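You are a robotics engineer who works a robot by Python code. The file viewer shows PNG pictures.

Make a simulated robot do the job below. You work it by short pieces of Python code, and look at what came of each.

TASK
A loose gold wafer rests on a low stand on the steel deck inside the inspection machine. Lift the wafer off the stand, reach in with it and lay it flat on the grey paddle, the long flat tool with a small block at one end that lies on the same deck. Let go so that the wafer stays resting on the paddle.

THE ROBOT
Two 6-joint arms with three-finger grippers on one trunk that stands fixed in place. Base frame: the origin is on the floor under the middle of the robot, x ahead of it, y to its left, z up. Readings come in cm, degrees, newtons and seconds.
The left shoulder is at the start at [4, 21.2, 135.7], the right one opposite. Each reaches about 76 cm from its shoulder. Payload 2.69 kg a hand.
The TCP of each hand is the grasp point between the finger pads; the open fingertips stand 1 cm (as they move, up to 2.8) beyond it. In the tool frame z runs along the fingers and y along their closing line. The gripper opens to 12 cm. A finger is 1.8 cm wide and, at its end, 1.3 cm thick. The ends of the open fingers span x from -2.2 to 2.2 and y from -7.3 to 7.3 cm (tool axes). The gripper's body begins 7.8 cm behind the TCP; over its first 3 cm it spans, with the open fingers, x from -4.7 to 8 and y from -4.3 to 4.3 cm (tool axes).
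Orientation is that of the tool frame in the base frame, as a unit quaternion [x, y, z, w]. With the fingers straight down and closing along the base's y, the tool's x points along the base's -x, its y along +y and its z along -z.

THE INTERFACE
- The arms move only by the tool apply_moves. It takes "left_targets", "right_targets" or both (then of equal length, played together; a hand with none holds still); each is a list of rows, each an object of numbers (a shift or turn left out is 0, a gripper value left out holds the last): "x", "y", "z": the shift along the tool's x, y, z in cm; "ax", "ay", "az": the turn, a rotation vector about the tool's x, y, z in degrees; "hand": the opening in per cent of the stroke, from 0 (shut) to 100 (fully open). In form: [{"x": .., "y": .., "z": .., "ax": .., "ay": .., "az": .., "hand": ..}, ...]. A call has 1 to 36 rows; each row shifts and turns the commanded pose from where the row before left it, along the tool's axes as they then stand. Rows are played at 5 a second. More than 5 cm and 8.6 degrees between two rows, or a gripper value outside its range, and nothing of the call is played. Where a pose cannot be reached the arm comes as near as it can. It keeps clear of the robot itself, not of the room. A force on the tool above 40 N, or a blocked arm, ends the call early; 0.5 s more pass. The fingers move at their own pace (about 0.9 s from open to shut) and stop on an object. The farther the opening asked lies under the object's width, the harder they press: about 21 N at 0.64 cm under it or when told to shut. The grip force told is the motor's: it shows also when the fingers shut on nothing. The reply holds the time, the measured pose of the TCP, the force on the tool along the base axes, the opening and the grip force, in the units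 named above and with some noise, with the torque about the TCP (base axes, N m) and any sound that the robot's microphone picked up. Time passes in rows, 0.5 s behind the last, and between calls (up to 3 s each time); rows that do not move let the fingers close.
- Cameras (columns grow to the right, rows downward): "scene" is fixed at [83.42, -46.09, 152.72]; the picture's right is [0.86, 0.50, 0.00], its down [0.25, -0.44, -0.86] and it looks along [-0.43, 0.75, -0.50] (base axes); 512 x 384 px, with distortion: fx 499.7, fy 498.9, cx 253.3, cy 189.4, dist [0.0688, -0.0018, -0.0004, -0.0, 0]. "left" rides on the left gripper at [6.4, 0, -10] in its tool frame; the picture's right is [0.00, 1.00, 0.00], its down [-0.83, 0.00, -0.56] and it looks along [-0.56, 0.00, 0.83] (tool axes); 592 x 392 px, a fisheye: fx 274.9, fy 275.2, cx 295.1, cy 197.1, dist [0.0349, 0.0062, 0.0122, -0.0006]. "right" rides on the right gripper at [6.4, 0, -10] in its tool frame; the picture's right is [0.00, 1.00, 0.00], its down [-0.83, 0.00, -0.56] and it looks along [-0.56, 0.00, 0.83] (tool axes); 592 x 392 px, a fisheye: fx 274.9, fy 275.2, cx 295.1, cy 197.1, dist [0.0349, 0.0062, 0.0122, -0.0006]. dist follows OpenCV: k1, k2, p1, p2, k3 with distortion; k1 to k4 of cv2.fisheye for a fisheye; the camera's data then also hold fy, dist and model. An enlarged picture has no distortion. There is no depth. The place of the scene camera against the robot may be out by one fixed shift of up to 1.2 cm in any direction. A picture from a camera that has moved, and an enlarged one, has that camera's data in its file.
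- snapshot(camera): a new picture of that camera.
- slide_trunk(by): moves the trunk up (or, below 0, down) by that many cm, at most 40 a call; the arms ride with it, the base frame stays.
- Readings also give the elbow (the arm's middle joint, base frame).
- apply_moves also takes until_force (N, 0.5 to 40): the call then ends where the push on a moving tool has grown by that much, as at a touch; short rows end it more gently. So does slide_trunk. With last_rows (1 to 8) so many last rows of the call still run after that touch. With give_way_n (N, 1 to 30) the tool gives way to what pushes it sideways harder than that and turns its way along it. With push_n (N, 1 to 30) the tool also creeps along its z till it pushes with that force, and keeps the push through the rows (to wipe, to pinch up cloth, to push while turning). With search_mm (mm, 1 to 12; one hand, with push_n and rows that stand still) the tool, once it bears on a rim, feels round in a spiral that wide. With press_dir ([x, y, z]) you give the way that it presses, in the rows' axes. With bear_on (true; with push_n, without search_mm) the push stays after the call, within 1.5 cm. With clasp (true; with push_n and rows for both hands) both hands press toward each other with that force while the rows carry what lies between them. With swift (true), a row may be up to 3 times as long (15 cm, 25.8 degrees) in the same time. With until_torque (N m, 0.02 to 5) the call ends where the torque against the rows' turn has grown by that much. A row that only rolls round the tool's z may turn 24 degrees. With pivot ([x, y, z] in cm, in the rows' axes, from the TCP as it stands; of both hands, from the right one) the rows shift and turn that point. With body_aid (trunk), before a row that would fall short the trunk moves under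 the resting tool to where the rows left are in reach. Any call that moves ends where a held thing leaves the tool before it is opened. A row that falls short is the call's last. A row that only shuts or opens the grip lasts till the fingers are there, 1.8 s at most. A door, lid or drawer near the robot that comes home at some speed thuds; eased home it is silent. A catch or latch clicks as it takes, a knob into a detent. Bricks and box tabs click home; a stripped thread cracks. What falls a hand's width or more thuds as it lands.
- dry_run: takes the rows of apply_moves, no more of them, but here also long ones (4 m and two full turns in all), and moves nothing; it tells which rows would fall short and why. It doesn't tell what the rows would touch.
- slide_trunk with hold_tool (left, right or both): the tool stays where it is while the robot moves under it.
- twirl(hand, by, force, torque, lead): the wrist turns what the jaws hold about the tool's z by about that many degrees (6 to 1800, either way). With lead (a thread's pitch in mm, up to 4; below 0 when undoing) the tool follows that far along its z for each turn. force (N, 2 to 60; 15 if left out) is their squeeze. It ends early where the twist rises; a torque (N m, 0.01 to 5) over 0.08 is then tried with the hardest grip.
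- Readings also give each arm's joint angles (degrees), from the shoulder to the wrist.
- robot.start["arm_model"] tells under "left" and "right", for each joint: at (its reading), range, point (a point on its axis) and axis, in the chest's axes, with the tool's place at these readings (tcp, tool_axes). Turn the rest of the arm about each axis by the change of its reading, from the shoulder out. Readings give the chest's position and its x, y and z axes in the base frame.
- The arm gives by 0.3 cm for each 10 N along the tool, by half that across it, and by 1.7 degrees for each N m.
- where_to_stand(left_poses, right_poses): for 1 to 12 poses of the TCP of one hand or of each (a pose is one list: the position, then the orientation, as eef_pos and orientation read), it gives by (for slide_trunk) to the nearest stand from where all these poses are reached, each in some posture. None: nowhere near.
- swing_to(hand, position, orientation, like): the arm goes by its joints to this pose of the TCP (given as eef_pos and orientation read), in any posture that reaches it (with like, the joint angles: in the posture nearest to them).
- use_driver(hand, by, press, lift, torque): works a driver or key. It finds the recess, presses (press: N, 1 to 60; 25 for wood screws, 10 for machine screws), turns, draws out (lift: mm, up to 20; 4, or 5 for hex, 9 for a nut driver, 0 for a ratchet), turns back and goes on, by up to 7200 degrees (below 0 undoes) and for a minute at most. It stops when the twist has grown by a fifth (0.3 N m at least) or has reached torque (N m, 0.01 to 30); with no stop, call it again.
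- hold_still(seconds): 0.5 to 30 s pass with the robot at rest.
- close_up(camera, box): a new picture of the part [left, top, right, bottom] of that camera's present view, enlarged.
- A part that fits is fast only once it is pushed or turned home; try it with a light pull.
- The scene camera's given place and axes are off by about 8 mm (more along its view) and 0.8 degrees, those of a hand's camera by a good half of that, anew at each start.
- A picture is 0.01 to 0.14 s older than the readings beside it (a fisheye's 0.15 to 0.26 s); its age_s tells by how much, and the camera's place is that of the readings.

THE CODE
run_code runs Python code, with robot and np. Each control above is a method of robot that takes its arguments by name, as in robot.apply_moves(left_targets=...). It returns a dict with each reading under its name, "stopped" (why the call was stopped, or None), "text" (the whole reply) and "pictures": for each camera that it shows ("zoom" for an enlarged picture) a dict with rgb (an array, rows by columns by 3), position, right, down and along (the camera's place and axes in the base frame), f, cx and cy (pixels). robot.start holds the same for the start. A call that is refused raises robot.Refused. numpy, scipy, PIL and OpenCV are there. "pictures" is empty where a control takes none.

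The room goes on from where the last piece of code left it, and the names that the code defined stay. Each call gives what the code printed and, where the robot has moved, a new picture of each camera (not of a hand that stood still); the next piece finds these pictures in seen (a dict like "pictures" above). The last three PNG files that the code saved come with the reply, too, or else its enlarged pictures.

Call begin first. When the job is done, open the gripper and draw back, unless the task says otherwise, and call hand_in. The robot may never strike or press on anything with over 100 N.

Request:
begin()

```text
The code runs in /workdir/runs/start0.
clock: 0.0
left_eef_pos: [36.57, 41.32, 113.32]
left_orientation: [0.0, 1.0, 0.0, 0.0]
left_ft_force: [0.4, 0.5, 0.9]
left_moment: [-0.02, 0.03, 0.01]
left_grip_width: 11.99
left_grip_force: 0.0
left_joint angles: [-35.0, 132.6, 0.0, 101.5, 125.4, -47.7, 11.5]
left_elbow: [17.63, 42.68, 150.25]
right_eef_pos: [55.26, -21.1, 113.75]
right_orientation: [0.001, 1.0, 0.0, 0.001]
right_ft_force: [0.6, -0.3, 0.4]
right_moment: [-0.02, -0.03, 0.0]
right_grip_width: 11.98
right_grip_force: 0.0
right_joint angles: [69.6, 0.0, 0.0, 45.6, 0.0, -115.2, 0.0]
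right_elbow: [32.44, -21.26, 128.14]
trunk travel left (down, up): [-48.3, 1.4]
chest position: [-0.02, 0.04, 135.69]
chest axes: [[1.0, 0.0, -0.0002], [0.0, 1.0, -0.0002], [0.0002, 0.0002, 1.0]]
at 0 s; pictures: scene, right, left
```

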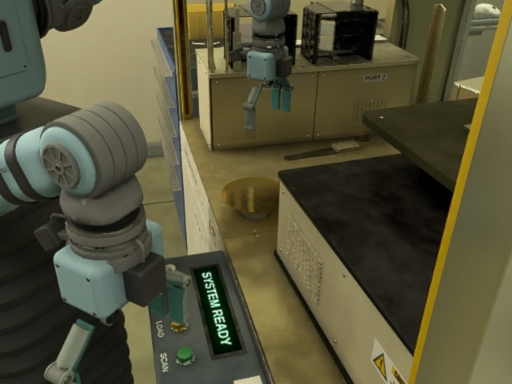

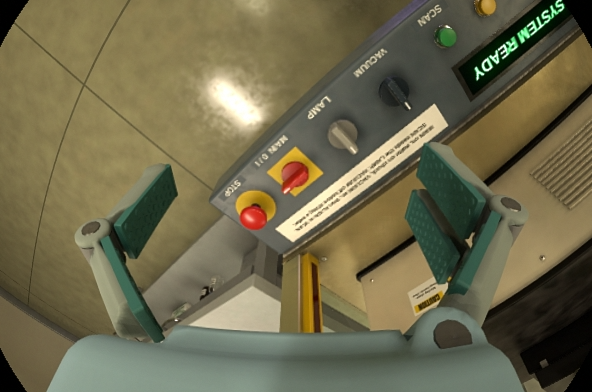

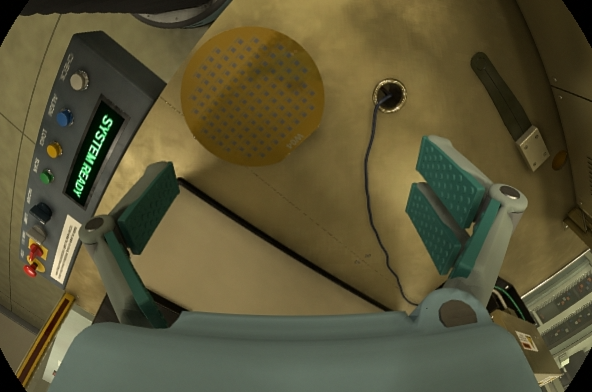

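```python
import json
print({k:(v if k not in('pictures',) else None) for k,v in robot.start.items()})
for c,p in robot.start['pictures'].items():
    print(c,{k:v for k,v in p.items() if k!='rgb'})
z1=robot.close_up(camera='scene',box=[200,150,310,250])
z2=robot.close_up(camera='scene',box=[270,110,390,190])
z3=robot.close_up(camera='left',box=[440,30,592,200])
```

```text
{'stopped': None, 'text': 'clock: 0.0\nleft_eef_pos: [36.57, 41.32, 113.32]\nleft_orientation: [0.0, 1.0, 0.0, 0.0]\nleft_ft_force: [0.4, 0.5, 0.9]\nleft_moment: [-0.02, 0.03, 0.01]\nleft_grip_width: 11.99\nleft_grip_force: 0.0\nleft_joint angles: [-35.0, 132.6, 0.0, 101.5, 125.4, -47.7, 11.5]\nleft_elbow: [17.63, 42.68, 150.25]\nright_eef_pos: [55.26, -21.1, 113.75]\nright_orientation: [0.001, 1.0, 0.0, 0.001]\nright_ft_force: [0.6, -0.3, 0.4]\nright_moment: [-0.02, -0.03, 0.0]\nright_grip_width: 11.98\nright_grip_force: 0.0\nright_joint angles: [69.6, 0.0, 0.0, 45.6, 0.0, -115.2, 0.0]\nright_elbow: [32.44, -21.26, 128.14]\ntrunk travel left (down, up): [-48.3, 1.4]\nchest position: [-0.02, 0.04, 135.69]\nchest axes: [[1.0, 0.0, -0.0002], [0.0, 1.0, -0.0002], [0.0002, 0.0002, 1.0]]', 'clock': 0.0, 'left_eef_pos': [36.57, 41.32, 113.32], 'left_orientation': [0.0, 1.0, 0.0, 0.0], 'left_ft_force': [0.4, 0.5, 0.9], 'left_moment': [-0.02, 0.03, 0.01], 'left_grip_width': 11.99, 'left_grip_force': 0.0, 'left_joint angles': [-35.0, 132.6, 0.0, 101.5, 125.4, -47.7, 11.5], 'left_elbow': [17.63, 42.68, 150.25], 'right_eef_pos': [55.26, -21.1, 113.75], 'right_orientation': [0.001, 1.0, 0.0, 0.001], 'right_ft_force': [0.6, -0.3, 0.4], 'right_moment': [-0.02, -0.03, 0.0], 'right_grip_width': 11.98, 'right_grip_force': 0.0, 'right_joint angles': [69.6, 0.0, 0.0, 45.6, 0.0, -115.2, 0.0], 'right_elbow': [32.44, -21.26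, 128.14], 'trunk travel left (down, up)': [-48.3, 1.4], 'chest position': [-0.02, 0.04, 135.69], 'chest axes': [[1.0, 0.0, -0.0002], [0.0, 1.0, -0.0002], [0.0002, 0.0002, 1.0]], 'pictures': None, 'arm_model': {'left': {'at': [-35.01, 132.55, 0.0, 101.51, 125.36, -47.7, 11.48], 'range': [[-66.0, 170.0], [-23.0, 147.0], [0.0, 0.0], [2.0, 144.0], [-164.0, 164.0], [-115.0, 115.0], [-172.0, 172.0]], 'point': [[3.97, 14.72, 0.01], [3.97, 21.18, 0.01], [7.38, 27.66, 4.89], [17.61, 42.77, 14.67], [24.66, 43.65, 10.71], [36.44, 41.27, -0.21], [36.45, 41.27, -5.71]], 'axis': [[0.0, -1.0, -0.0002], [0.8192, 0.0001, -0.5735], [0.0, 0.0, 0.0], [-0.4225, 0.6764, -0.6033], [-0.7253, 0.1469, 0.6726], [-0.1988, -0.98, -0.0004], [-0.0007, -0.0002, 1.0]], 'slides': [False, False, False, False, False, False, False], 'tcp': [36.46, 41.27, -22.25], 'tool_axes': [[-1.0, -0.0002, -0.0007], [-0.0002, 1.0, 0.0002], [0.0007, 0.0002, -1.0]]}, 'right': {'at': [69.58, 0.0, 0.0, 45.56, 0.01, -115.17, 0.0], 'range': [[-66.0, 170.0], [-23.0, 147.0], [0.0, 0.0], [2.0, 144.0], [-164.0, 164.0], [-115.0, 115.0], [-172.0, 172.0]], 'point': [[3.97, -14.76, 0.01], [3.97, -21.23, 0.01], [12.21, -21.23, -3.06], [32.41, -21.23, -7.62], [40.51, -21.23, -6.88], [55.21, -21.23, 0.02], [55.21, -21.23, -5.48]], 'axis': [[0.0, -1.0, -0.0002], [-0.3488, 0.0002, -0.9372], [0.0, 0.0, 0.0], [-0.0001, -1.0, -0.0001], [0.9052, -0.0001, 0.425], [0.0, -1.0, -0.0002], [-0.0003, 0.0002, -1.0]], 'slides': [False, False, False, False, False, False, False], 'tcp': [55.21, -21.23, -22.02], 'tool_axes': [[-1.0, 0.0, 0.0003], [0.0, 1.0, 0.0002], [-0.0003, 0.0002, -1.0]]}}}
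scene {'position': array([ 83.42, -46.09, 152.72]), 'right': array([0.8644, 0.5028, 0.    ]), 'down': array([ 0.2535, -0.4359, -0.8636]), 'along': array([-0.4342,  0.7465, -0.5043]), 'f': 499.7, 'cx': 253.3, 'cy': 189.4, 'fy': 498.9, 'dist': array([ 0.0688, -0.0018, -0.0004, -0.    ,  0.    ]), 'model': 'radial', 'age_s': 0.076}
right {'position': array([ 48.71, -21.2 , 123.65]), 'right': array([-5.2e-03,  1.0e+00,  6.0e-04]), 'down': array([0.8313, 0.004 , 0.5558]), 'along': array([ 0.5558,  0.0034, -0.8313]), 'f': 274.9, 'cx': 295.1, 'cy': 197.1, 'fy': 275.2, 'dist': array([ 0.0349,  0.0062,  0.0122, -0.0006]), 'model': 'fisheye', 'age_s': 0.227}
left {'position': array([ 29.96,  41.33, 123.26]), 'right': array([4.e-03, 1.e+00, 5.e-04]), 'down': array([ 0.8314, -0.0036,  0.5557]), 'along': array([ 0.5557, -0.0018, -0.8314]), 'f': 274.9, 'cx': 295.1, 'cy': 197.1, 'fy': 275.2, 'dist': array([ 0.0349,  0.0062,  0.0122, -0.0006]), 'model': 'fisheye', 'age_s': 0.22}
at 0 s; pictures: 002_zoom.png, 003_zoom.png, 004_zoom.png
```

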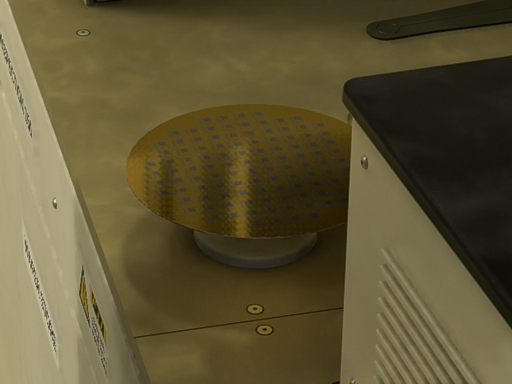

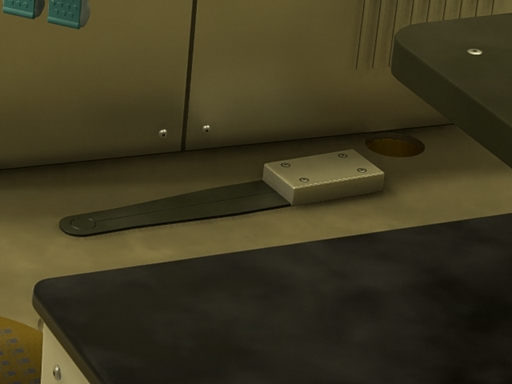

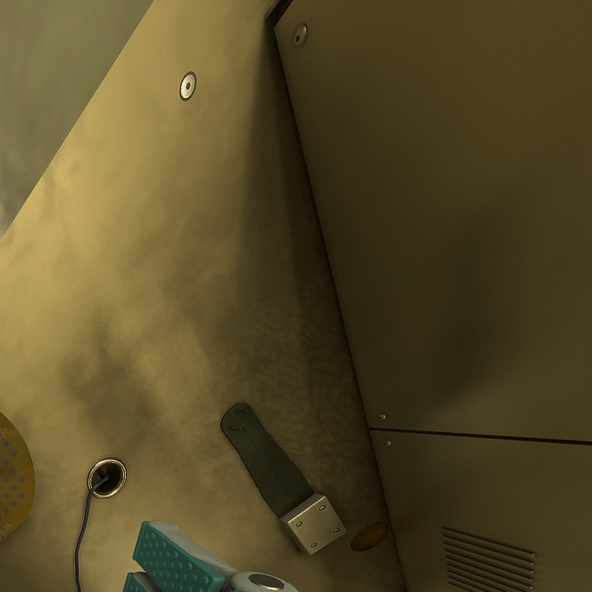

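```python
import cv2
from PIL import Image
from scipy.spatial.transform import Rotation as R
from scipy.optimize import least_squares
np.set_printoptions(precision=2,suppress=True)
def ray(p,u,v):
    K=np.array([[p['f'],0,p['cx']],[0,p.get('fy',p['f']),p['cy']],[0,0,1.]])
    pt=np.array([[[u,v]]],float)
    m=p.get('model')
    if m=='fisheye': x,y=cv2.fisheye.undistortPoints(pt,K,np.array(p['dist'],float))[0,0]
    elif m=='radial': x,y=cv2.undistortPoints(pt,K,np.array(p['dist'],float))[0,0]
    else: x,y=(u-p['cx'])/p['f'],(v-p['cy'])/p.get('fy',p['f'])
    d=x*np.array(p['right'])+y*np.array(p['down'])+np.array(p['along'])
    return np.array(p['position'],float),d/np.linalg.norm(d)
def proj(p,X):
    X=np.atleast_2d(X)-np.array(p['position'])
    c=np.stack([X@p['right'],X@p['down'],X@p['along']],1)
    K=np.array([[p['f'],0,p['cx']],[0,p.get('fy',p['f']),p['cy']],[0,0,1.]])
    m=p.get('model')
    if m=='fisheye':
        r=np.hypot(c[:,0],c[:,1]); th=np.arctan2(r,c[:,2]); k=p['dist']
        td=th*(1+k[0]*th**2+k[1]*th**4+k[2]*th**6+k[3]*th**8)
        return np.stack([K[0,0]*td*c[:,0]/r+K[0,2],K[1,1]*td*c[:,1]/r+K[1,2]],1)
    if m=='radial':
        return cv2.projectPoints(c,np.zeros(3),np.zeros(3),K,np.array(p['dist'],float))[0][:,0]
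    return np.stack([K[0,0]*c[:,0]/c[:,2]+K[0,2],K[1,1]*c[:,1]/c[:,2]+K[1,2]],1)
def onz(p,u,v,z):
    o,d=ray(p,u,v); return o+d*(z-o[2])/d[2]
def tri(*obs):
    A=np.zeros((3,3));b=np.zeros(3);rs=[]
    for p,u,v in obs:
        o,d=ray(p,u,v);M=np.eye(3)-np.outer(d,d);A+=M;b+=M@o;rs.append((o,M))
    X=np.linalg.solve(A,b)
    return X,[round(float(np.linalg.norm(M@(X-o))),2) for o,M in rs]
S0=robot.start['pictures']['scene'];L0=robot.start['pictures']['left'];R0=robot.start['pictures']['right']
Z1=z1['pictures']['zoom'];Z2=z2['pictures']['zoom'];Z3=z3['pictures']['zoom']
print({k:v for k,v in Z1.items() if k!='rgb'})
print('paddle tip ring',tri((Z2,83,223),(Z3,237,420)))
print('screws',tri((Z2,285,165),(Z3,321,509)),tri((Z2,304,180),(Z3,298,524)),tri((Z2,343,155),(Z3,336,530)),tri((Z2,362,171),(Z3,313,545)))
print('disc',tri((Z2,395,146),(Z3,369,537)))
print('cab screws',tri((Z2,163,132),(Z3,381,417)),tri((Z2,207,128),(Z3,387,443)))
print('deck screw',tri((Z1,83,33),(Z3,188,86)))
z4=robot.close_up(camera='left',box=[160,10,350,190]);Z4=z4['pictures']['zoom']
z5=robot.close_up(camera='scene',box=[150,0,512,270]);Z5=z5['pictures']['zoom']
Image.fromarray(S0['rgb']).resize((1280,960),Image.LANCZOS).save('s.png')
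Image.fromarray(L0['rgb']).resize((1184,784),Image.LANCZOS).save('l.png')
Image.fromarray(Z4['rgb']).save('z4.png')
```

```text
{'position': array([ 83.42, -46.09, 152.72]), 'right': array([0.86, 0.5 , 0.  ]), 'down': array([ 0.25, -0.44, -0.86]), 'along': array([-0.43,  0.75, -0.5 ]), 'f': 1918.6, 'cx': 249.3, 'cy': 151.2, 'age_s': 0.076}
paddle tip ring (array([31.13, 63.67, 92.17]), [0.27, 0.27])
screws (array([39.57, 76.  , 93.26]), [0.25, 0.25]) (array([41.37, 74.74, 93.09]), [0.2, 0.2]) (array([42.15, 79.63, 93.08]), [0.17, 0.17]) (array([44.05, 78.18, 92.99]), [0.22, 0.22])
disc (array([43.65, 86.09, 91.59]), [0.24, 0.24])
cab screws (array([30.96, 75.57, 93.77]), [0.19, 0.19]) (array([33.11, 77.92, 93.64]), [0.17, 0.17])
deck screw (array([12.97, 52.72, 91.63]), [0.51, 0.51])
at 0 s; pictures: s.png, l.png, z4.png
```

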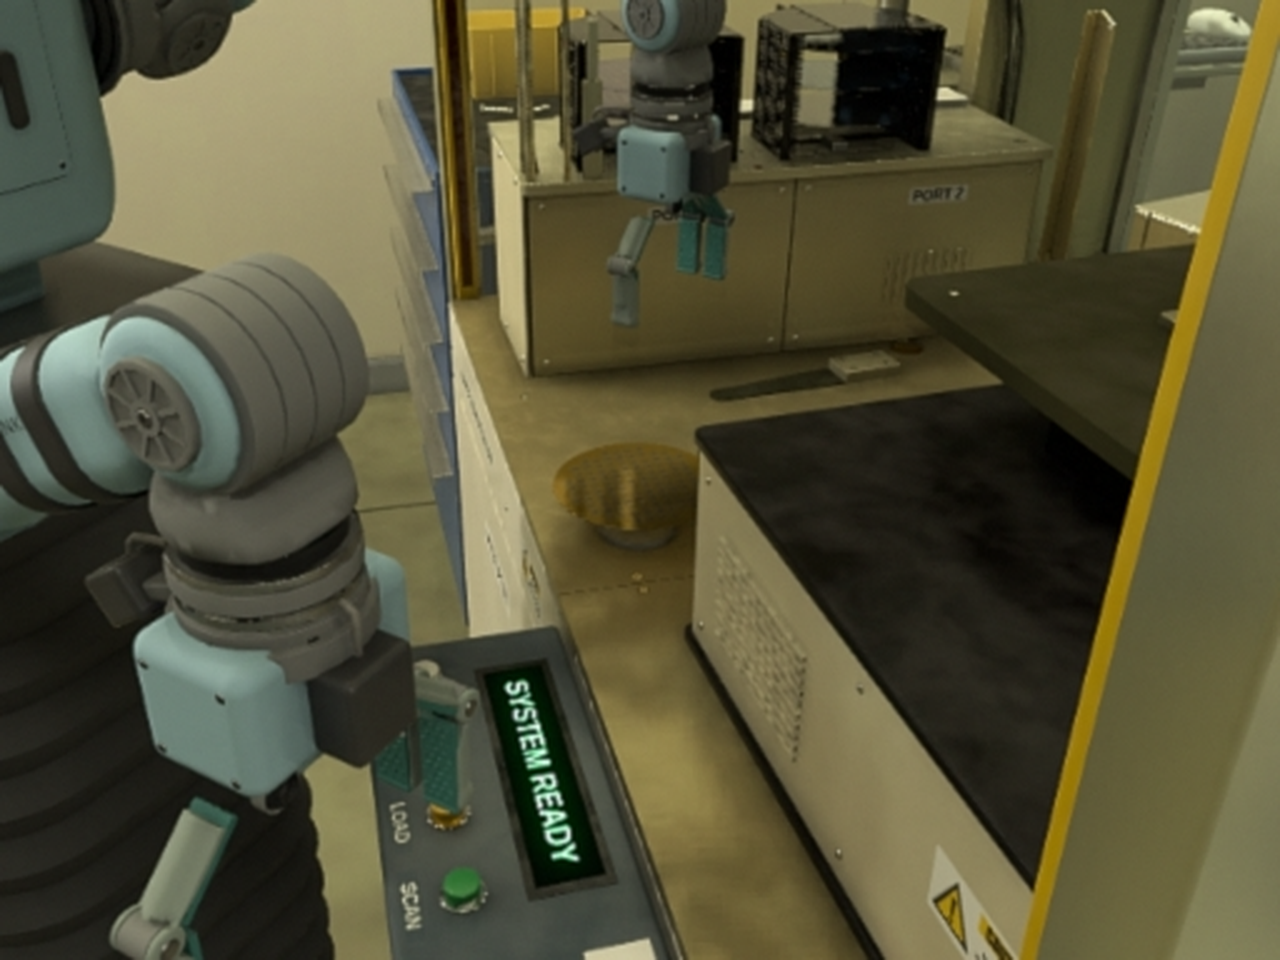

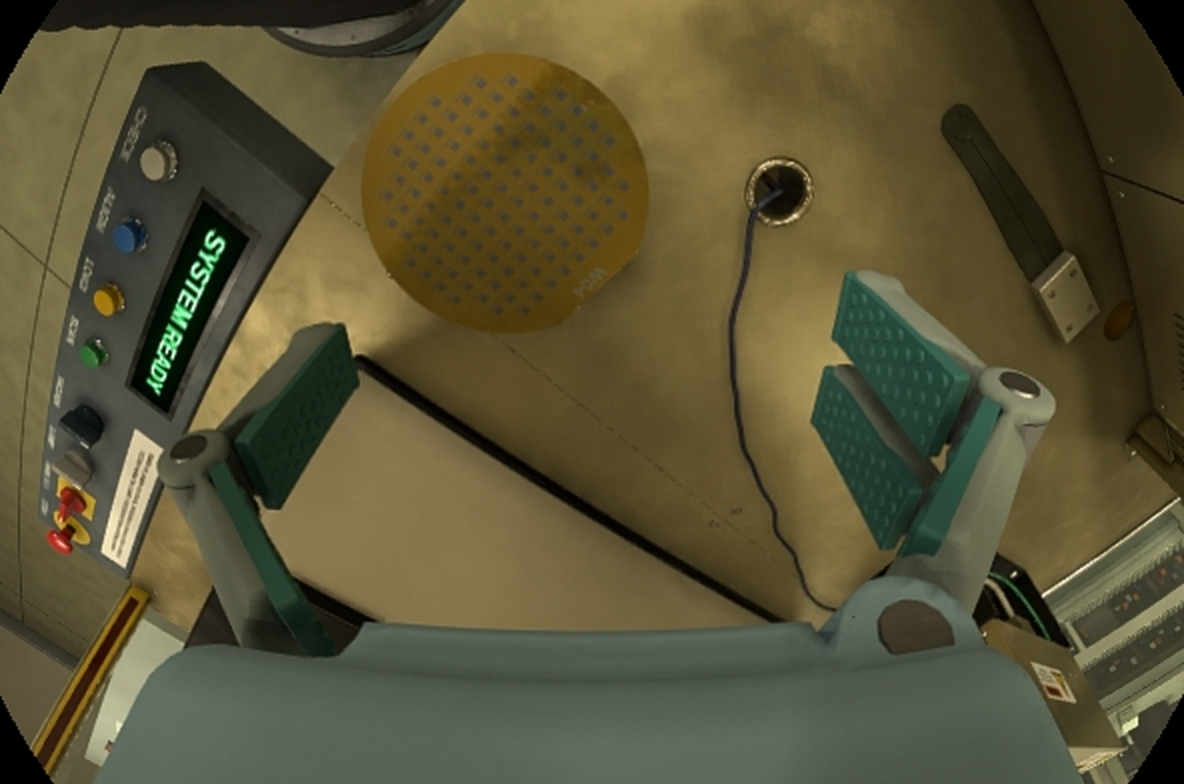

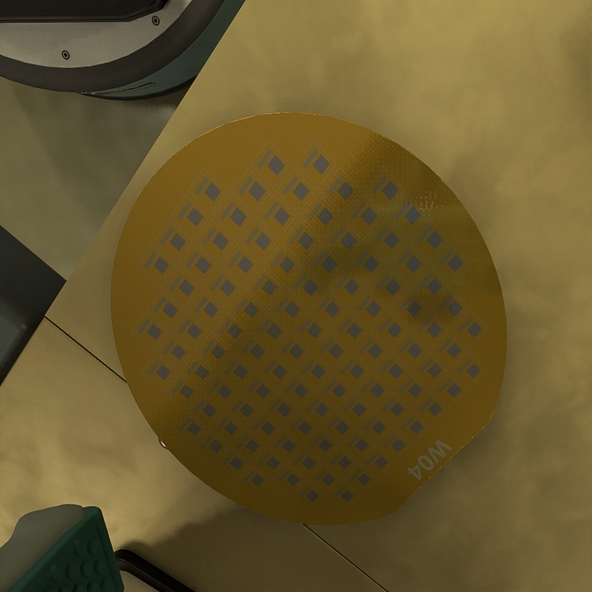

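```python
e4=[(111,300),(128,222),(175,155),(230,122),(290,112),(350,124),(420,163),(480,240),(507,335),(494,415),(390,516),(335,525),(260,511),(200,478),(150,424),(120,360)]
e1=[(127,168),(140,140),(170,118),(215,106),(250,104),(300,110),(345,123),(345,224),(310,234),(270,238),(220,233),(170,219),(140,198)]
def res(q):
    cx,cy,z,r=q
    return [np.hypot(*(onz(P,u,v,z)[:2]-[cx,cy]))-r for P,E in((Z4,e4),(Z1,e1)) for u,v in E]
s=least_squares(res,[30,35,95,7.5]);print(s.x,np.round(s.fun,2))
for z in (93,94,95,96):
  for P,E in((Z4,e4),(Z1,e1)):
    s2=least_squares(lambda q:[np.hypot(*(onz(P,u,v,z)[:2]-q[:2]))-q[2] for u,v in E],[30,35,7.5]);print(z,s2.x)
print('stand base',[onz(Z1,u,v,91.6) for u,v in [(194,240),(255,268),(318,240)]])
print('deck front edge',[onz(S0,u/2.5,v/2.5,91.6) for u,v in [(450,305),(555,600),(680,960)]],[onz(Z4,u,v,91.6) for u,v in [(245,0),(65,282)]])
print('cab bottom',[onz(S0,u/2.5,v/2.5,91.6) for u,v in [(500,325),(530,376),(785,352),(920,338)]])
print('box bottom',[onz(S0,u/2.5,v/2.5,91.6) for u,v in [(686,632),(870,958)]],[onz(L0,u/2,v/2,91.6) for u,v in [(358,357),(560,490),(770,620)]])
print('grommet',onz(L0,390,95,91.6))
print('paddle',[onz(Z3,u,v,92) for u,v in [(221,420),(235,403),(247,403),(282,517),(314,492)]])
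print('paddle',[onz(Z2,u,v,92) for u,v in [(58,224),(70,216),(75,235),(264,180),(290,204)]])
```

```text
[36.38 36.68 96.07  7.49] [-0.29 -0.4  -0.38 -0.33 -0.3  -0.32 -0.25 -0.18  0.07  0.23  0.29  0.18
  0.   -0.07 -0.16 -0.24  0.52  0.56  0.66  0.4   0.09 -0.39 -0.44  0.
  0.03  0.06  0.01  0.26  0.39]
93 [37.4  36.35  8.23]
93 [33.38 40.91  7.95]
94 [37.15 36.52  7.96]
94 [34.22 39.45  7.82]
95 [36.91 36.68  7.69]
95 [35.05 37.99  7.69]
96 [36.66 36.85  7.42]
96 [35.89 36.54  7.55]
stand base [array([33.18, 33.85, 91.6 ]), array([37.74, 33.09, 91.6 ]), array([39.45, 37.5 , 91.6 ])]
deck front edge [array([-10.28,  69.17,  91.6 ]), array([35.64, 23.19, 91.6 ]), array([61.23, -2.56, 91.6 ])] [array([25.88, 34.94, 91.6 ]), array([34.87, 26.  , 91.6 ])]
cab bottom [array([-1.24, 67.24, 91.6 ]), array([ 9.92, 57.31, 91.6 ]), array([31.94, 77.49, 91.6 ]), array([44.14, 89.04, 91.6 ])]
box bottom [array([47.03, 24.83, 91.6 ]), array([70.62,  3.15, 91.6 ])] [array([47.93, 25.04, 91.6 ]), array([60.24, 38.83, 91.6 ]), array([80.42, 60.51, 91.6 ])]
grommet [36.66 52.55 91.6 ]
paddle [array([31.32, 62.47, 92.  ]), array([29.95, 63.2 , 92.  ]), array([29.95, 64.34, 92.  ]), array([41.07, 73.85, 92.  ]), array([38.22, 75.82, 92.  ])]
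paddle [array([29.6 , 62.69, 92.  ]), array([29.74, 64.08, 92.  ]), array([31.22, 61.86, 92.  ]), array([38.35, 75.22, 92.  ]), array([41.17, 72.73, 92.  ])]
at 0 s; pictures: none, as the robot has not moved
```

```python
AM=robot.start['arm_model']['left']
last=dict(robot.start)
def upd(r):
    global last
    last=r; return r
def pose(r=None,h='left'):
    r=r or last
    return np.array(r[h+'_eef_pos'],float),R.from_quat(r[h+'_orientation'])
def rows_between(p0,R0_,p1,R1_,step=2.5,ang=5,hand=None,n=None):
    rv=(R0_.inv()*R1_).as_rotvec()
    n=n or max(1,int(np.ceil(max(np.linalg.norm(p1-p0)/step,np.degrees(np.linalg.norm(rv))/ang))))
    rows=[]
    for i in range(n):
        Ri=R0_*R.from_rotvec(rv*i/n)
        d=Ri.inv().apply((p1-p0)/n); a=np.degrees(rv/n)
        row=dict(x=float(d[0]),y=float(d[1]),z=float(d[2]),ax=float(a[0]),ay=float(a[1]),az=float(a[2]))
        if hand is not None: row['hand']=float(hand)
        rows.append(row)
    return rows
def show(r):
    p,Q=pose(r);M=Q.as_matrix()
    print('stop',r['stopped'],'| t',r['clock'],'pos',p,'head %.1f pitch %.1f'%(np.degrees(np.arctan2(M[1,2],M[0,2])),-np.degrees(np.arcsin(M[2,2]))),'xz %.1f'%np.degrees(np.arcsin(M[2,0])),'F',r['left_ft_force'],'M',r['left_moment'],'w',r['left_grip_width'],r['left_grip_force'],'q',r['left_joint angles'],'elb',r['left_elbow'],'chest',r['chest position'][2])
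    for l in r['text'].split('\n'):
        if 'sound' in l.lower() or 'short' in l.lower() or 'heard' in l.lower(): print('   ',l)
def go(p1,R1_=None,step=2.5,ang=5,hand=None,n=None,**kw):
    p0,Q=pose(); R1_=Q if R1_ is None else R1_
    rows=rows_between(p0,Q,np.array(p1,float),R1_,step,ang,hand,n)
    r=upd(robot.apply_moves(left_targets=rows,**kw)); show(r); return r
def fk(q,chest_z=135.69):
    T=np.eye(4);pts=[]
    for i in range(7):
        a=np.array(AM['axis'][i]);c=np.array(AM['point'][i])
        pts.append(T[:3,:3]@c+T[:3,3])
        if np.linalg.norm(a)>0:
            M=R.from_rotvec(a/np.linalg.norm(a)*np.radians(q[i]-AM['at'][i])).as_matrix()
            A=np.eye(4);A[:3,:3]=M;A[:3,3]=c-M@c;T=T@A
    off=np.array([0,0,chest_z])
    return T[:3,:3]@AM['tcp']+T[:3,3]+off,T[:3,:3]@np.array(AM['tool_axes']).T,np.array(pts)+off
print(fk(last['left_joint angles']))
def hp(head,pitch,flip=False):
    h,p=np.radians([head,pitch])
    z=np.array([np.cos(h)*np.cos(p),np.sin(h)*np.cos(p),-np.sin(p)])
    x=np.array([np.sin(h),-np.cos(h),0.])*(-1 if flip else 1)
    return R.from_matrix(np.stack([x,np.cross(z,x),z],1))
def ik(p,Q,chest_z=135.69,q0=None,N=40):
    idx=[0,1,3,4,5,6];lo=np.array([AM['range'][i][0] for i in idx]);hi=np.array([AM['range'][i][1] for i in idx])
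    def f(x):
        q=np.zeros(7);q[idx]=x;P,M,_=fk(q,chest_z)
        return np.r_[P-p,20*R.from_matrix(M.T@Q.as_matrix()).as_rotvec()]
    rng=np.random.default_rng(0);out=[]
    for k in range(N if q0 is None else 1):
        x0=rng.uniform(lo,hi) if q0 is None else np.clip(np.array(q0)[idx],lo+.1,hi-.1)
        s=least_squares(f,x0,bounds=(lo,hi),max_nfev=60)
        if s.cost<1e-3 and not any(np.abs(s.x-o[idx]).max()<1 for o in out):
            q=np.zeros(7);q[idx]=s.x;out.append(q)
    return out
rows=rows_between(*pose(),np.array([36,58,111.]),pose()[1])
print(robot.dry_run(left_targets=rows)['text'])
```

```text
(array([ 36.48,  41.26, 113.46]), array([[-1., -0.,  0.],
       [-0.,  1.,  0.],
       [-0.,  0., -1.]]), array([[  3.97,  14.72, 135.7 ],
       [  3.97,  21.18, 135.7 ],
       [  7.38,  27.65, 140.59],
       [ 17.62,  42.75, 150.38],
       [ 24.67,  43.63, 146.42],
       [ 36.45,  41.26, 135.5 ],
       [ 36.46,  41.26, 130.  ]]))
every row is in reach
at 0 s; pictures: scene
```

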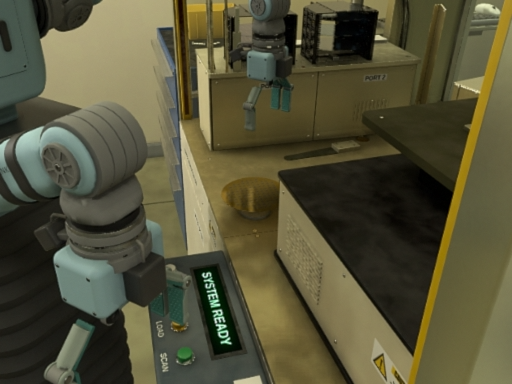

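```python
W=np.array([36.6,36.8,95.9])
import time
t=time.time()
for head in(-20,0,15):
    Q=hp(head,0);p=W-Q.apply([0,0,8.3])
    for q in ik(p,Q,N=12): print(head,q,fk(q)[2][[3,5]].ravel())
for pit in(15,45):
    Q=hp(51,pit);p=np.array([28.5,60.5,96])
    for q in ik(p,Q,N=12): print('place',pit,q,fk(q)[2][[3,5]].ravel())
print(time.time()-t)
print(np.round(tri((S0,523/2.5,183/2.5),)[0]) if 0 else '')
def height(P,u,v,xy):
    o,d=ray(P,u,v);t=(np.array(xy)-o[:2])@d[:2]/(d[:2]@d[:2]);return o+t*d
print('cab top',height(S0,523/2.5,183/2.5,(9.9,57.3)),'box top',height(S0,698/2.5,430/2.5,(47.3,24.9)))
```

```text
0 [-38.19  27.58   0.    86.07  25.5   41.69  92.74] [ -9.91  34.76 113.57   6.26  36.8   95.89]
0 [ -38.21   27.62    0.     86.11 -154.45  -41.68  -87.28] [ -9.92  34.78 113.58   6.26  36.8   95.9 ]
15 [-37.33  14.66   0.    93.45  41.31  37.15  67.69] [-11.02  28.61 111.47   7.29  28.95  95.89]
15 [ -37.35   14.7     0.     93.47 -138.65  -37.16 -112.32] [-11.02  28.63 111.48   7.29  28.95  95.9 ]
place 15 [-29.7   43.46   0.    87.57 125.95  47.52  29.12] [ -4.16  41.35 115.85  15.1   43.95 101.7 ]
place 15 [ -29.72   43.48    0.     87.55  -54.08  -47.52 -150.82] [ -4.17  41.36 115.86  15.1   43.96 101.7 ]
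place 45 [ -40.19   71.8     0.     98.22    5.57  -45.41 -167.62] [  0.18  49.03 126.93  18.69  48.39 111.58]
3.6111743450164795

cab top [ 10.1   57.44 113.54] box top [ 47.48  24.99 109.93]
at 0 s; pictures: none, as the robot has not moved
```

```python
r=go([37,57,111],step=2)
robot.hold_still(seconds=0.5)
LA=robot.snapshot(camera='left')['pictures']['left']
uv=proj(LA,[[30.2,62.7,92],[43,79,92]]);print(uv)
c=uv.mean(0)
ZA=robot.close_up(camera='left',box=[int(c[0]-110),int(max(0,c[1]-110)),int(c[0]+110),int(max(0,c[1]-110))+220])['pictures']['zoom']
```

```text
stop None | t 2.1 pos [ 36.91  57.06 111.04] head -104.0 pitch 89.5 xz 0.1 F [-0.4, 0.1, 0.0] M [-0.03, 0.01, -0.03] w 11.99 0.0 q [-51.9, 124.2, 0.0, 60.9, 143.6, -58.9, -28.2] elb [18.78, 45.52, 143.73] chest 135.73
[[353.18  31.86]
 [466.72 152.08]]
at 3 s; pictures: scene, left, 012_zoom.png
```

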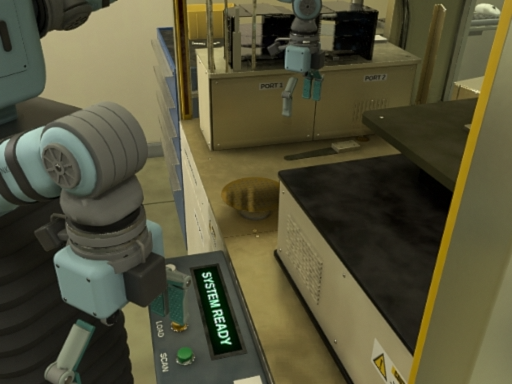

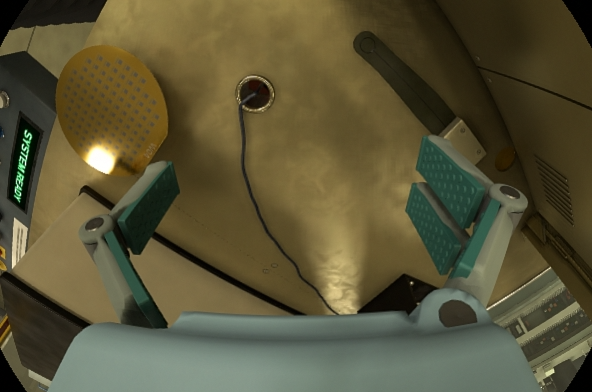

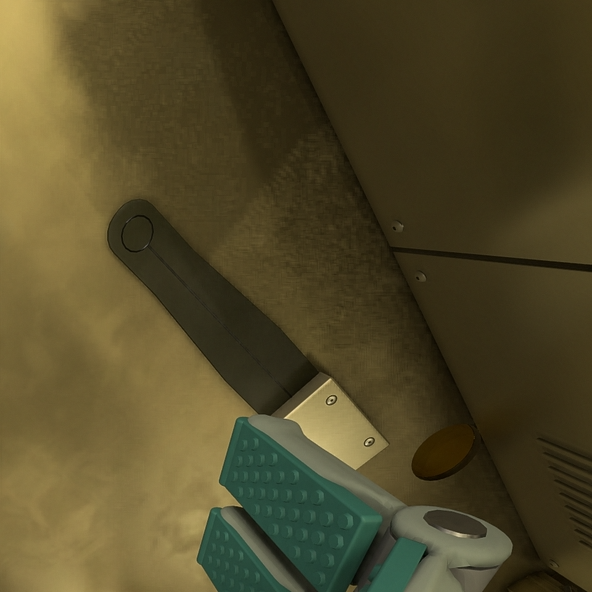

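```python
Qd=R.from_euler('z',45,degrees=True)*R.from_quat([0,1,0,0])
rows=rows_between(*pose(),np.array([35,60,105.]),Qd,2,5)
d=robot.dry_run(left_targets=rows)['text'];print(d)
if d.startswith('every'):
    r=go([35,60,105],Qd,step=2)
    robot.hold_still(seconds=0.5)
    LB=robot.snapshot(camera='left')['pictures']['left']
    uv=proj(LB,[[30.2,62.7,92],[43,79,92]]);print(uv)
    c=uv.mean(0)
    ZB=robot.close_up(camera='left',box=[int(c[0]-120),int(max(0,c[1]-120)),int(c[0]+120),int(max(0,c[1]-120))+240])['pictures']['zoom']
```

```text
every row is in reach
stop None | t 5.1 pos [ 35.02  59.99 105.12] head 112.6 pitch 89.7 xz -0.1 F [0.1, 0.3, -0.3] M [0.02, 0.04, 0.03] w 11.99 0.0 q [-66.8, 123.1, 0.0, 52.6, 155.2, -53.0, 5.9] elb [19.91, 45.77, 139.48] chest 135.53
[[356.41  93.85]
 [356.9  262.99]]
at 6 s; pictures: scene, left, 018_zoom.png
```

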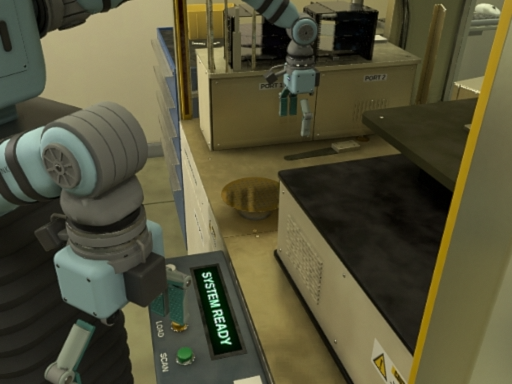

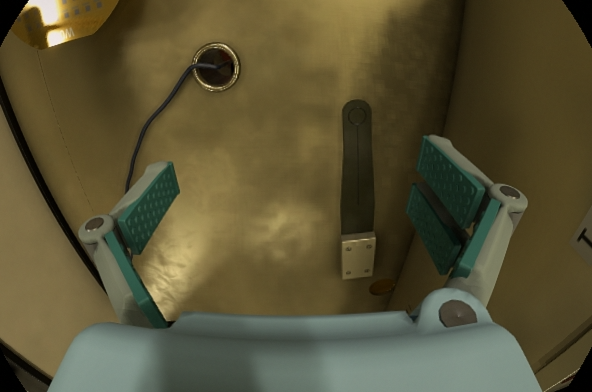

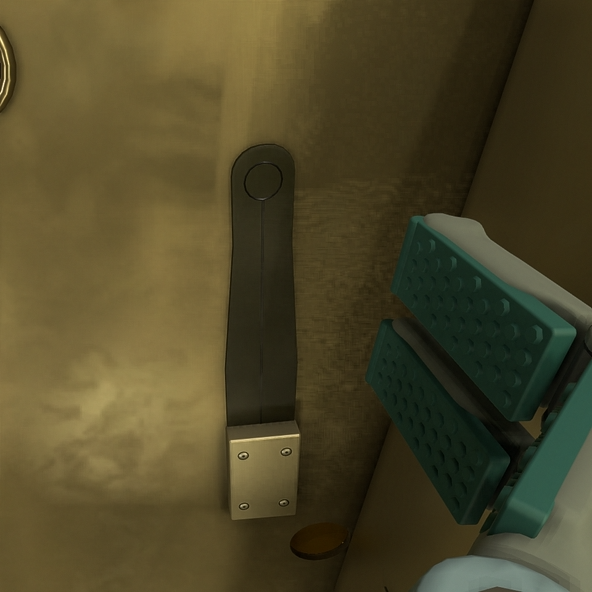

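```python
print('ring',tri((Z3,237,420),(ZA,137,233),(ZB,263.5,181)))
print('nc',tri((Z3,321,509),(ZA,331,400),(ZB,286,452)))
print('fc',tri((Z3,336,530),(ZA,369,442),(ZB,284,502)))
print('na',tri((Z3,298,524),(ZB,243,455)),'fa',tri((Z3,313,545),(ZB,244,506)))
print('grommet',tri((L0,390,95),(LA,255,93),(LB,216,67)))
print('cabscrew',tri((Z3,381,417),(ZA,397,227)),tri((Z3,387,443),(ZA,420,277)))
for z in (91.6,92,92.3):
  print(z,'blade',[onz(ZB,u,v,z)[:2] for u,v in [(263,144),(231,181),(295,181),(226,365),(297,362),(227,426),(297,421)]])
print('wall',[onz(ZB,u,v,91.6)[:2] for u,v in [(533,0),(461,215),(375,470),(337,585)]],[onz(ZA,u,v,91.6)[:2] for u,v in [(272,0),(390,247),(475,425)]])
ZB2=robot.close_up(camera='left',box=[320,85,400,165])['pictures']['zoom']
ZB3=robot.close_up(camera='left',box=[320,210,400,290])['pictures']['zoom']
ZS=robot.close_up(camera='scene',box=[280,125,365,175])['pictures']['zoom']
```

```text
ring (array([31.43, 64.47, 91.44]), [0.08, 0.05, 0.08])
nc (array([39.89, 76.94, 92.81]), [0.04, 0.03, 0.07])
fc (array([42.44, 80.21, 92.88]), [0.09, 0.07, 0.03])
na (array([41.71, 75.46, 92.76]), [0.07, 0.07]) fa (array([44.33, 78.76, 92.85]), [0.07, 0.07])
grommet (array([36.76, 52.61, 91.49]), [0.08, 0.02, 0.1])
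cabscrew (array([31.16, 76.7 , 93.01]), [0.06, 0.06]) (array([33.32, 78.75, 93.17]), [0.06, 0.06])
91.6 blade [array([30.54, 63.24]), array([32.44, 63.48]), array([30.51, 65.43]), array([38.83, 70.79]), array([36.1 , 73.31]), array([41.55, 74.13]), array([38.53, 76.68])]
92 blade [array([30.53, 63.11]), array([32.41, 63.34]), array([30.51, 65.26]), array([38.69, 70.53]), array([36., 73.]), array([41.36, 73.81]), array([38.39, 76.31])]
92.3 blade [array([30.53, 63.01]), array([32.38, 63.24]), array([30.51, 65.13]), array([38.58, 70.33]), array([35.93, 72.77]), array([41.22, 73.57]), array([38.29, 76.04])]
wall [array([20.55, 66.21]), array([26.22, 71.94]), array([37.55, 83.32]), array([45.88, 91.77])] [array([23.14, 68.73]), array([32.14, 77.74]), array([41.95, 87.55])]
at 6 s; pictures: 020_zoom.png, 021_zoom.png, 022_zoom.png
```

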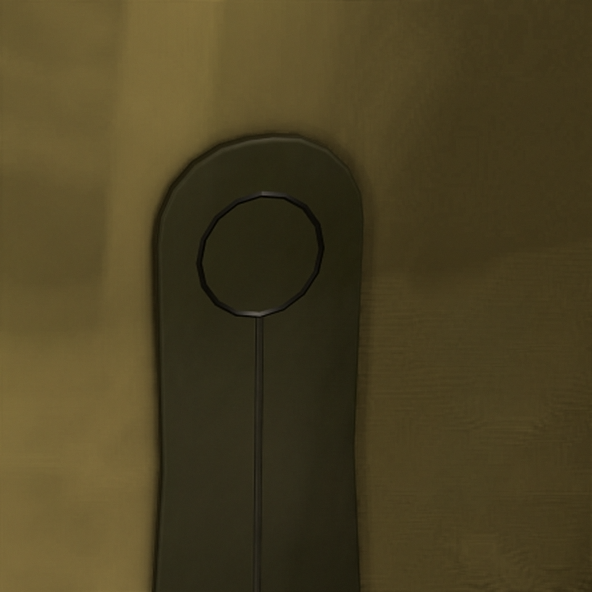

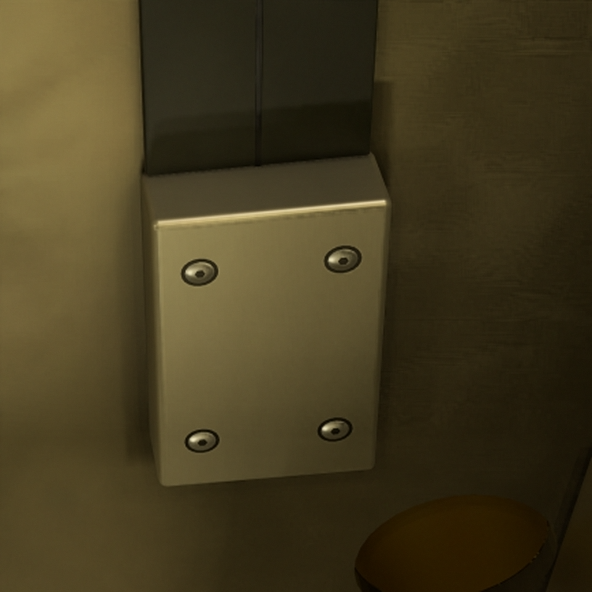

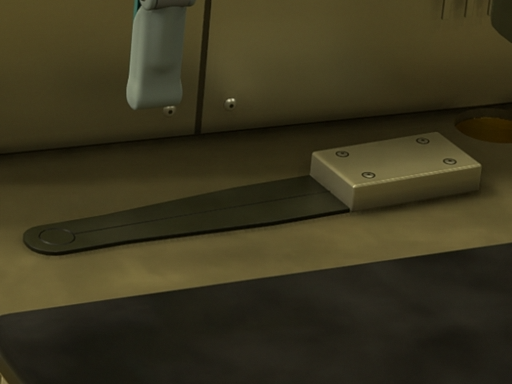

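```python
TIP=onz(ZB,263,144,91.45);BF=onz(ZB3,258,165,91.45);print(TIP,BF,np.linalg.norm(BF-TIP))
AX=(BF-TIP)/np.linalg.norm(BF-TIP);HEAD=np.degrees(np.arctan2(AX[1],AX[0]));print(HEAD)
print('wall',[onz(ZB,u,v,91.2)[:2] for u,v in [(533,0),(461,215),(375,470),(337,585)]])
print('rods',[onz(S0,u/2.5,v/2.5,113.5) for u,v in [(530,180),(567,180),(592,178)]],'post',onz(S0,465/2.5,297/2.5,91.6))
def path(keys,cz,q0,n=6):
    out=[];q=q0
    for (p0,h0,t0),(p1,h1,t1) in zip(keys[:-1],keys[1:]):
        for s in np.linspace(0,1,n+1)[1:]:
            o=ik(np.array(p0)*(1-s)+np.array(p1)*s,hp(h0*(1-s)+h1*s,t0*(1-s)+t1*s),cz,q0=q)
            if not o: out.append(None);return out
            q=o[0]
        out.append(q)
    return out
keys=[((24,35.3,95.6),8,0),((28.5,35.8,95.6),8,0),((28.5,35.8,101),8,0),((28,52,101),35,5),((29,61,98),52,14),((29,61,95),52,14),((29,61,95),52,30),((29,61,95.5),52,45),((27,58.5,95.5),52,45)]
for cz in(136.5,130,123):
    for q0 in ik(np.array(keys[0][0]),hp(*keys[0][1:]),cz,N=10):
        print('cz',cz,q0)
        for q in path(keys,cz,q0,3):
            print('    ',q, None if q is None else fk(q,cz)[2][[3,5]].ravel())
```

```text
[30.54 63.29 91.45] [40.15 75.48 91.45] 15.520010797838491
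51.7290926313927
wall [array([20.38, 66.39]), array([26.15, 72.22]), array([37.67, 83.79]), array([46.14, 92.39])]
rods [array([ 10.08,  58.75, 113.5 ]), array([ 13.37,  60.69, 113.5 ]), array([ 15.24,  62.59, 113.5 ])] post [-10.25  72.25  91.6 ]
cz 136.5 [-42.86  19.47   0.    87.51  29.88  45.58  83.27]
     [-36.43  20.22   0.    86.87  31.44  39.8   82.02] [-10.13  31.32 112.73   6.67  32.73  95.59]
     [-44.03  26.     0.   103.75  48.92  34.48  67.02] [-12.35  34.04 115.64   6.67  32.73 100.99]
     [-41.47  40.7    0.    99.92  99.76  48.91  41.45] [ -8.67  40.3  118.03  10.02  39.4  102.91]
     [-29.32  44.79   0.    88.79 127.93  49.5   27.9 ] [ -3.8   41.84 117.02  15.84  44.14 103.33]
     [-24.51  39.34   0.    79.95 119.48  44.36  31.86] [ -2.91  39.77 114.74  15.84  44.14 100.33]
     [-29.85  51.3    0.    90.83 155.54  45.41  12.98] [ -2.74  44.07 119.24  17.25  45.95 106.02]
     None None
cz 136.5 [ -42.88   19.51    0.     87.55 -150.08  -45.58  -96.74]
     [ -36.45   20.26    0.     86.9  -148.51  -39.79  -98.  ] [-10.13  31.34 112.74   6.67  32.74  95.6 ]
     [ -44.05   26.04    0.    103.76 -131.03  -34.51 -112.99] [-12.35  34.06 115.65   6.67  32.74 101.  ]
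     [ -41.49   40.73    0.     99.9   -80.24  -48.93 -138.5 ] [ -8.67  40.32 118.04  10.01  39.41 102.92]
     [ -29.34   44.8     0.     88.77  -52.09  -49.5  -152.05] [ -3.8   41.85 117.03  15.83  44.15 103.33]
     [ -24.53   39.36    0.     79.93  -60.54  -44.36 -148.09] [ -2.92  39.78 114.74  15.83  44.15 100.33]
     [ -29.87   51.3     0.     90.81  -24.5   -45.39 -166.97] [ -2.75  44.07 119.24  17.24  45.96 106.02]
     None None
cz 130 [-52.95  26.46   0.   107.49  47.56  40.24  67.95]
     [-45.47  27.45   0.   106.87  53.17  34.12  63.37] [-12.63  34.7  109.79   6.67  32.73  95.59]
     [-52.47  36.6    0.   121.08  74.85  36.92  45.22] [-13.    38.67 113.48   6.67  32.73 100.99]
     [-53.88  58.66   0.   116.02 115.92  65.14  37.85] [ -6.71  46.22 118.79  10.02  39.4  102.91]
     [-41.55  62.2    0.   104.65 142.46  63.76  30.85] [ -3.02  47.12 117.95  15.84  44.14 103.33]
     [-35.22  52.82   0.    97.81 136.09  56.56  27.25] [ -3.98  44.54 113.95  15.84  44.14 100.33]
     None None
cz 130 [ -52.96   26.51    0.    107.51 -132.38  -40.26 -112.07]
     [ -45.49   27.5     0.    106.88 -126.78  -34.14 -116.65] [-12.63  34.73 109.81   6.67  32.74  95.6 ]
     [ -52.48   36.66    0.    121.07 -105.12  -36.98 -134.76] [-12.99  38.69 113.49   6.67  32.74 101.  ]
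     [ -53.91   58.7     0.    115.99  -64.08  -65.17 -142.08] [ -6.7   46.23 118.81  10.01  39.41 102.92]
     [ -41.59   62.23    0.    104.63  -37.56  -63.76 -149.09] [ -3.02  47.12 117.96  15.83  44.15 103.33]
     [ -35.24   52.84    0.     97.79  -43.93  -56.55 -152.7 ] [ -3.98  44.55 113.96  15.83  44.15 100.33]
     [ -46.53   74.46    0.    105.21  -15.36  -57.68 -148.31] [  0.18  49.43 122.61  17.24  45.96 106.02]
     None None
cz 123 [-63.73  38.76   0.   125.67  70.47  44.83  48.37]
     [-54.65  40.19   0.   125.    80.69  39.48  40.67] [-12.69  40.1  107.8    6.67  32.73  95.59]
     [-64.04  58.01   0.   137.4   95.52  56.36  31.72] [ -8.78  46.05 113.72   6.68  32.73 100.99]
     None None
cz 123 [ -63.75   38.83    0.    125.67 -109.49  -44.89 -131.62]
     [ -54.67   40.26    0.    124.98  -99.29  -39.54 -139.29] [-12.67  40.13 107.81   6.67  32.74  95.6 ]
     [ -64.08   58.1     0.    137.37  -84.49  -56.46 -148.21] [ -8.75  46.07 113.75   6.67  32.74 101.  ]
     None None
at 6 s; pictures: none, as the robot has not moved
```

```python
C=TIP+AX*6.4;print('target centre',C)
for cz in (137,134,131):
  for head in (48,52,58,64):
    s='cz %d head %d:'%(cz,head)
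    q=np.array([-25,39,0,80,-60,-44,-148.])
    f=np.array([np.cos(np.radians(head)),np.sin(np.radians(head)),0])
    for pit in(14,22,30,36,42,48):
        Q=hp(head,pit);tip=C-f*6.3+[0,0,1.2]
        p=tip-Q.apply([0,1.5,2.7])
        o=ik(p,Q,cz,q0=q)
        if not o: s+=' X';break
        q=o[0];s+=' | %d: %.0f,%.0f,%.0f'%(pit,*q[4:])
    print(s,fk(q,cz)[2][[3,5]].ravel())
```

```text
target centre [34.5  68.32 91.45]
cz 137 head 48: | 14: -68,-39,-139 | 22: -47,-38,-153 | 30: -27,-38,-164 | 36: -12,-37,-171 X [ -1.7   46.2  122.55  17.48  49.42 108.4 ]
cz 137 head 52: | 14: -63,-42,-146 | 22: -43,-42,-159 | 30: -24,-43,-168 X [ -2.04  44.02 119.42  17.89  47.06 106.32]
cz 137 head 58: | 14: -58,-48,-154 | 22: -39,-49,-165 X [ -1.21  40.45 115.36  19.3   44.   103.31]
cz 137 head 64: | 14: -56,-53,-159 | 22: -38,-55,-169 X [  0.59  39.02 113.83  21.92  42.54 103.31]
cz 134 head 48: | 14: -58,-44,-144 | 22: -40,-44,-153 | 30: -23,-43,-158 | 36: -10,-42,-160 | 42: 2,-39,-163 | 48: 15,-35,-169 [  2.82  50.14 128.79  19.95  52.16 112.04]
cz 134 head 52: | 14: -54,-47,-151 | 22: -36,-48,-159 | 30: -19,-48,-164 | 36: -7,-47,-167 | 42: 5,-45,-170 X [  0.59  48.88 124.61  19.91  49.66 110.32]
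cz 134 head 58: | 14: -50,-53,-159 | 22: -33,-54,-166 | 30: -16,-55,-171 X [ -1.18  44.88 117.31  20.2   45.44 106.32]
cz 134 head 64: | 14: -49,-58,-164 | 22: -32,-60,-171 X [ -0.22  40.9  112.54  21.92  42.54 103.31]
cz 131 head 48: | 14: -50,-50,-146 | 22: -34,-50,-148 | 30: -20,-50,-144 X [  0.32  49.57 124.11  16.45  48.27 106.32]
cz 131 head 52: | 14: -46,-53,-153 | 22: -30,-54,-156 | 30: -15,-53,-154 | 36: -5,-51,-148 X [  2.53  50.16 125.98  18.84  48.28 108.41]
cz 131 head 58: | 14: -43,-58,-161 | 22: -27,-60,-165 | 30: -11,-60,-166 | 36: 0,-59,-165 | 42: 11,-55,-164 | 48: 23,-48,-162 [  4.95  50.45 127.95  22.97  49.88 112.04]
cz 131 head 64: | 14: -42,-63,-167 | 22: -27,-66,-172 X [ -0.6   42.95 111.72  21.92  42.54 103.31]
at 6 s; pictures: none, as the robot has not moved
```

```python
r=go([35,45,117],R.from_euler('z',20,degrees=True)*R.from_quat([0,1,0,0]),step=2.5)
cz=last['chest position'][2]
qa=np.array(last['left_joint angles'])
qg=ik(np.array([24,35.3,106]),hp(8,0),cz,q0=[-50,30,0,112,-115,-35,-125]);print(qg)
K=[qa,np.array([-30,70,0,118,115,-35,10.]),np.array([-25,45,0,118,60,-22,0.]),np.array([-25,40,0,118,-30,-22,-50.]),np.array([-35,36,0,118,-100,-25,-110.]),qg[0]]
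for a,b in zip(K[:-1],K[1:]):
    for s in (0,.25,.5,.75):
        P,M,pts=fk(a+(b-a)*s,cz);print(P,'wrist',pts[5],'elb',pts[3],'z',M[:,2])
```

```text
stop None | t 7.6 pos [ 34.69  44.79 116.9 ] head 43.5 pitch 89.6 xz -0.4 F [1.0, 0.4, -1.3] M [0.0, -0.01, -0.05] w 11.99 0.0 q [-22.9, 122.3, 0.0, 100.0, 117.8, -61.7, 29.3] elb [12.62, 46.15, 149.31] chest 135.57
[array([ -60.25,   34.25,    0.  ,  120.31, -116.43,  -41.97, -125.81])]
[ 34.6   44.87 116.87] wrist [ 34.43  44.76 138.91] elb [ 12.61  45.95 148.94] z [ 0.01  0.   -1.  ]
[ 33.1   40.54 110.91] wrist [ 31.71  45.75 132.28] elb [ 10.52  48.86 143.21] z [ 0.06 -0.24 -0.97]
[ 31.82  35.16 106.85] wrist [ 28.63  45.21 126.21] elb [  7.85  50.33 137.17] z [ 0.14 -0.46 -0.88]
[ 31.    29.46 104.85] wrist [ 25.41  43.36 121.02] elb [  4.74  50.28 131.17] z [ 0.25 -0.63 -0.73]
[ 30.76  24.18 104.79] wrist [ 22.25  40.5  116.92] elb [  1.36  48.73 125.52] z [ 0.39 -0.74 -0.55]
[ 32.64  24.9  103.32] wrist [ 21.66  39.62 115.52] elb [  0.17  47.48 122.89] z [ 0.5  -0.67 -0.55]
[ 34.63  25.55 102.47] wrist [ 21.2   38.52 114.18] elb [ -0.84  45.91 120.34] z [ 0.61 -0.59 -0.53]
[ 36.59  26.08 102.24] wrist [ 20.85  37.21 112.92] elb [ -1.66  44.05 117.91] z [ 0.71 -0.51 -0.49]
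[ 38.39  26.45 102.58] wrist [ 20.64  35.72 111.79] elb [ -2.27  41.92 115.63] z [ 0.81 -0.42 -0.42]
[ 39.34  29.13 101.93] wrist [ 20.51  35.4  111.5 ] elb [ -2.46  41.46 115.22] z [ 0.85 -0.28 -0.43]
[ 40.31  31.76 102.43] wrist [ 20.38  35.07 111.23] elb [ -2.65  40.99 114.83] z [ 0.9  -0.15 -0.4 ]
[ 41.14  33.98 103.97] wrist [ 20.25  34.73 110.96] elb [ -2.83  40.52 114.44] z [ 0.95 -0.03 -0.32]
[ 41.71  35.44 106.34] wrist [ 20.13  34.39 110.69] elb [ -3.    40.03 114.06] z [ 0.98  0.05 -0.2 ]
[ 40.66  36.19 106.86] wrist [ 18.92  34.11 109.81] elb [ -4.09  39.64 114.1 ] z [ 0.99  0.09 -0.13]
[ 39.53  36.28 107.69] wrist [ 17.67  33.83 108.99] elb [ -5.18  39.24 114.19] z [ 0.99  0.11 -0.06]
[ 38.31  35.66 108.61] wrist [ 16.38  33.55 108.23] elb [ -6.27  38.83 114.35] z [1.   0.1  0.02]
[ 36.98  34.32 109.44] wrist [ 15.05  33.26 107.54] elb [ -7.36  38.42 114.57] z [1.   0.05 0.09]
[ 33.82  34.79 107.9 ] wrist [ 11.89  33.   106.62] elb [ -9.69  38.24 115.84] z [0.99 0.08 0.06]
[ 30.57  35.12 106.81] wrist [  8.67  32.74 106.05] elb [-11.87  38.05 117.37] z [0.99 0.11 0.03]
[ 27.27  35.29 106.19] wrist [  5.41  32.49 105.85] elb [-13.88  37.87 119.15] z [0.99 0.13 0.02]
at 8 s; pictures: scene, left
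```

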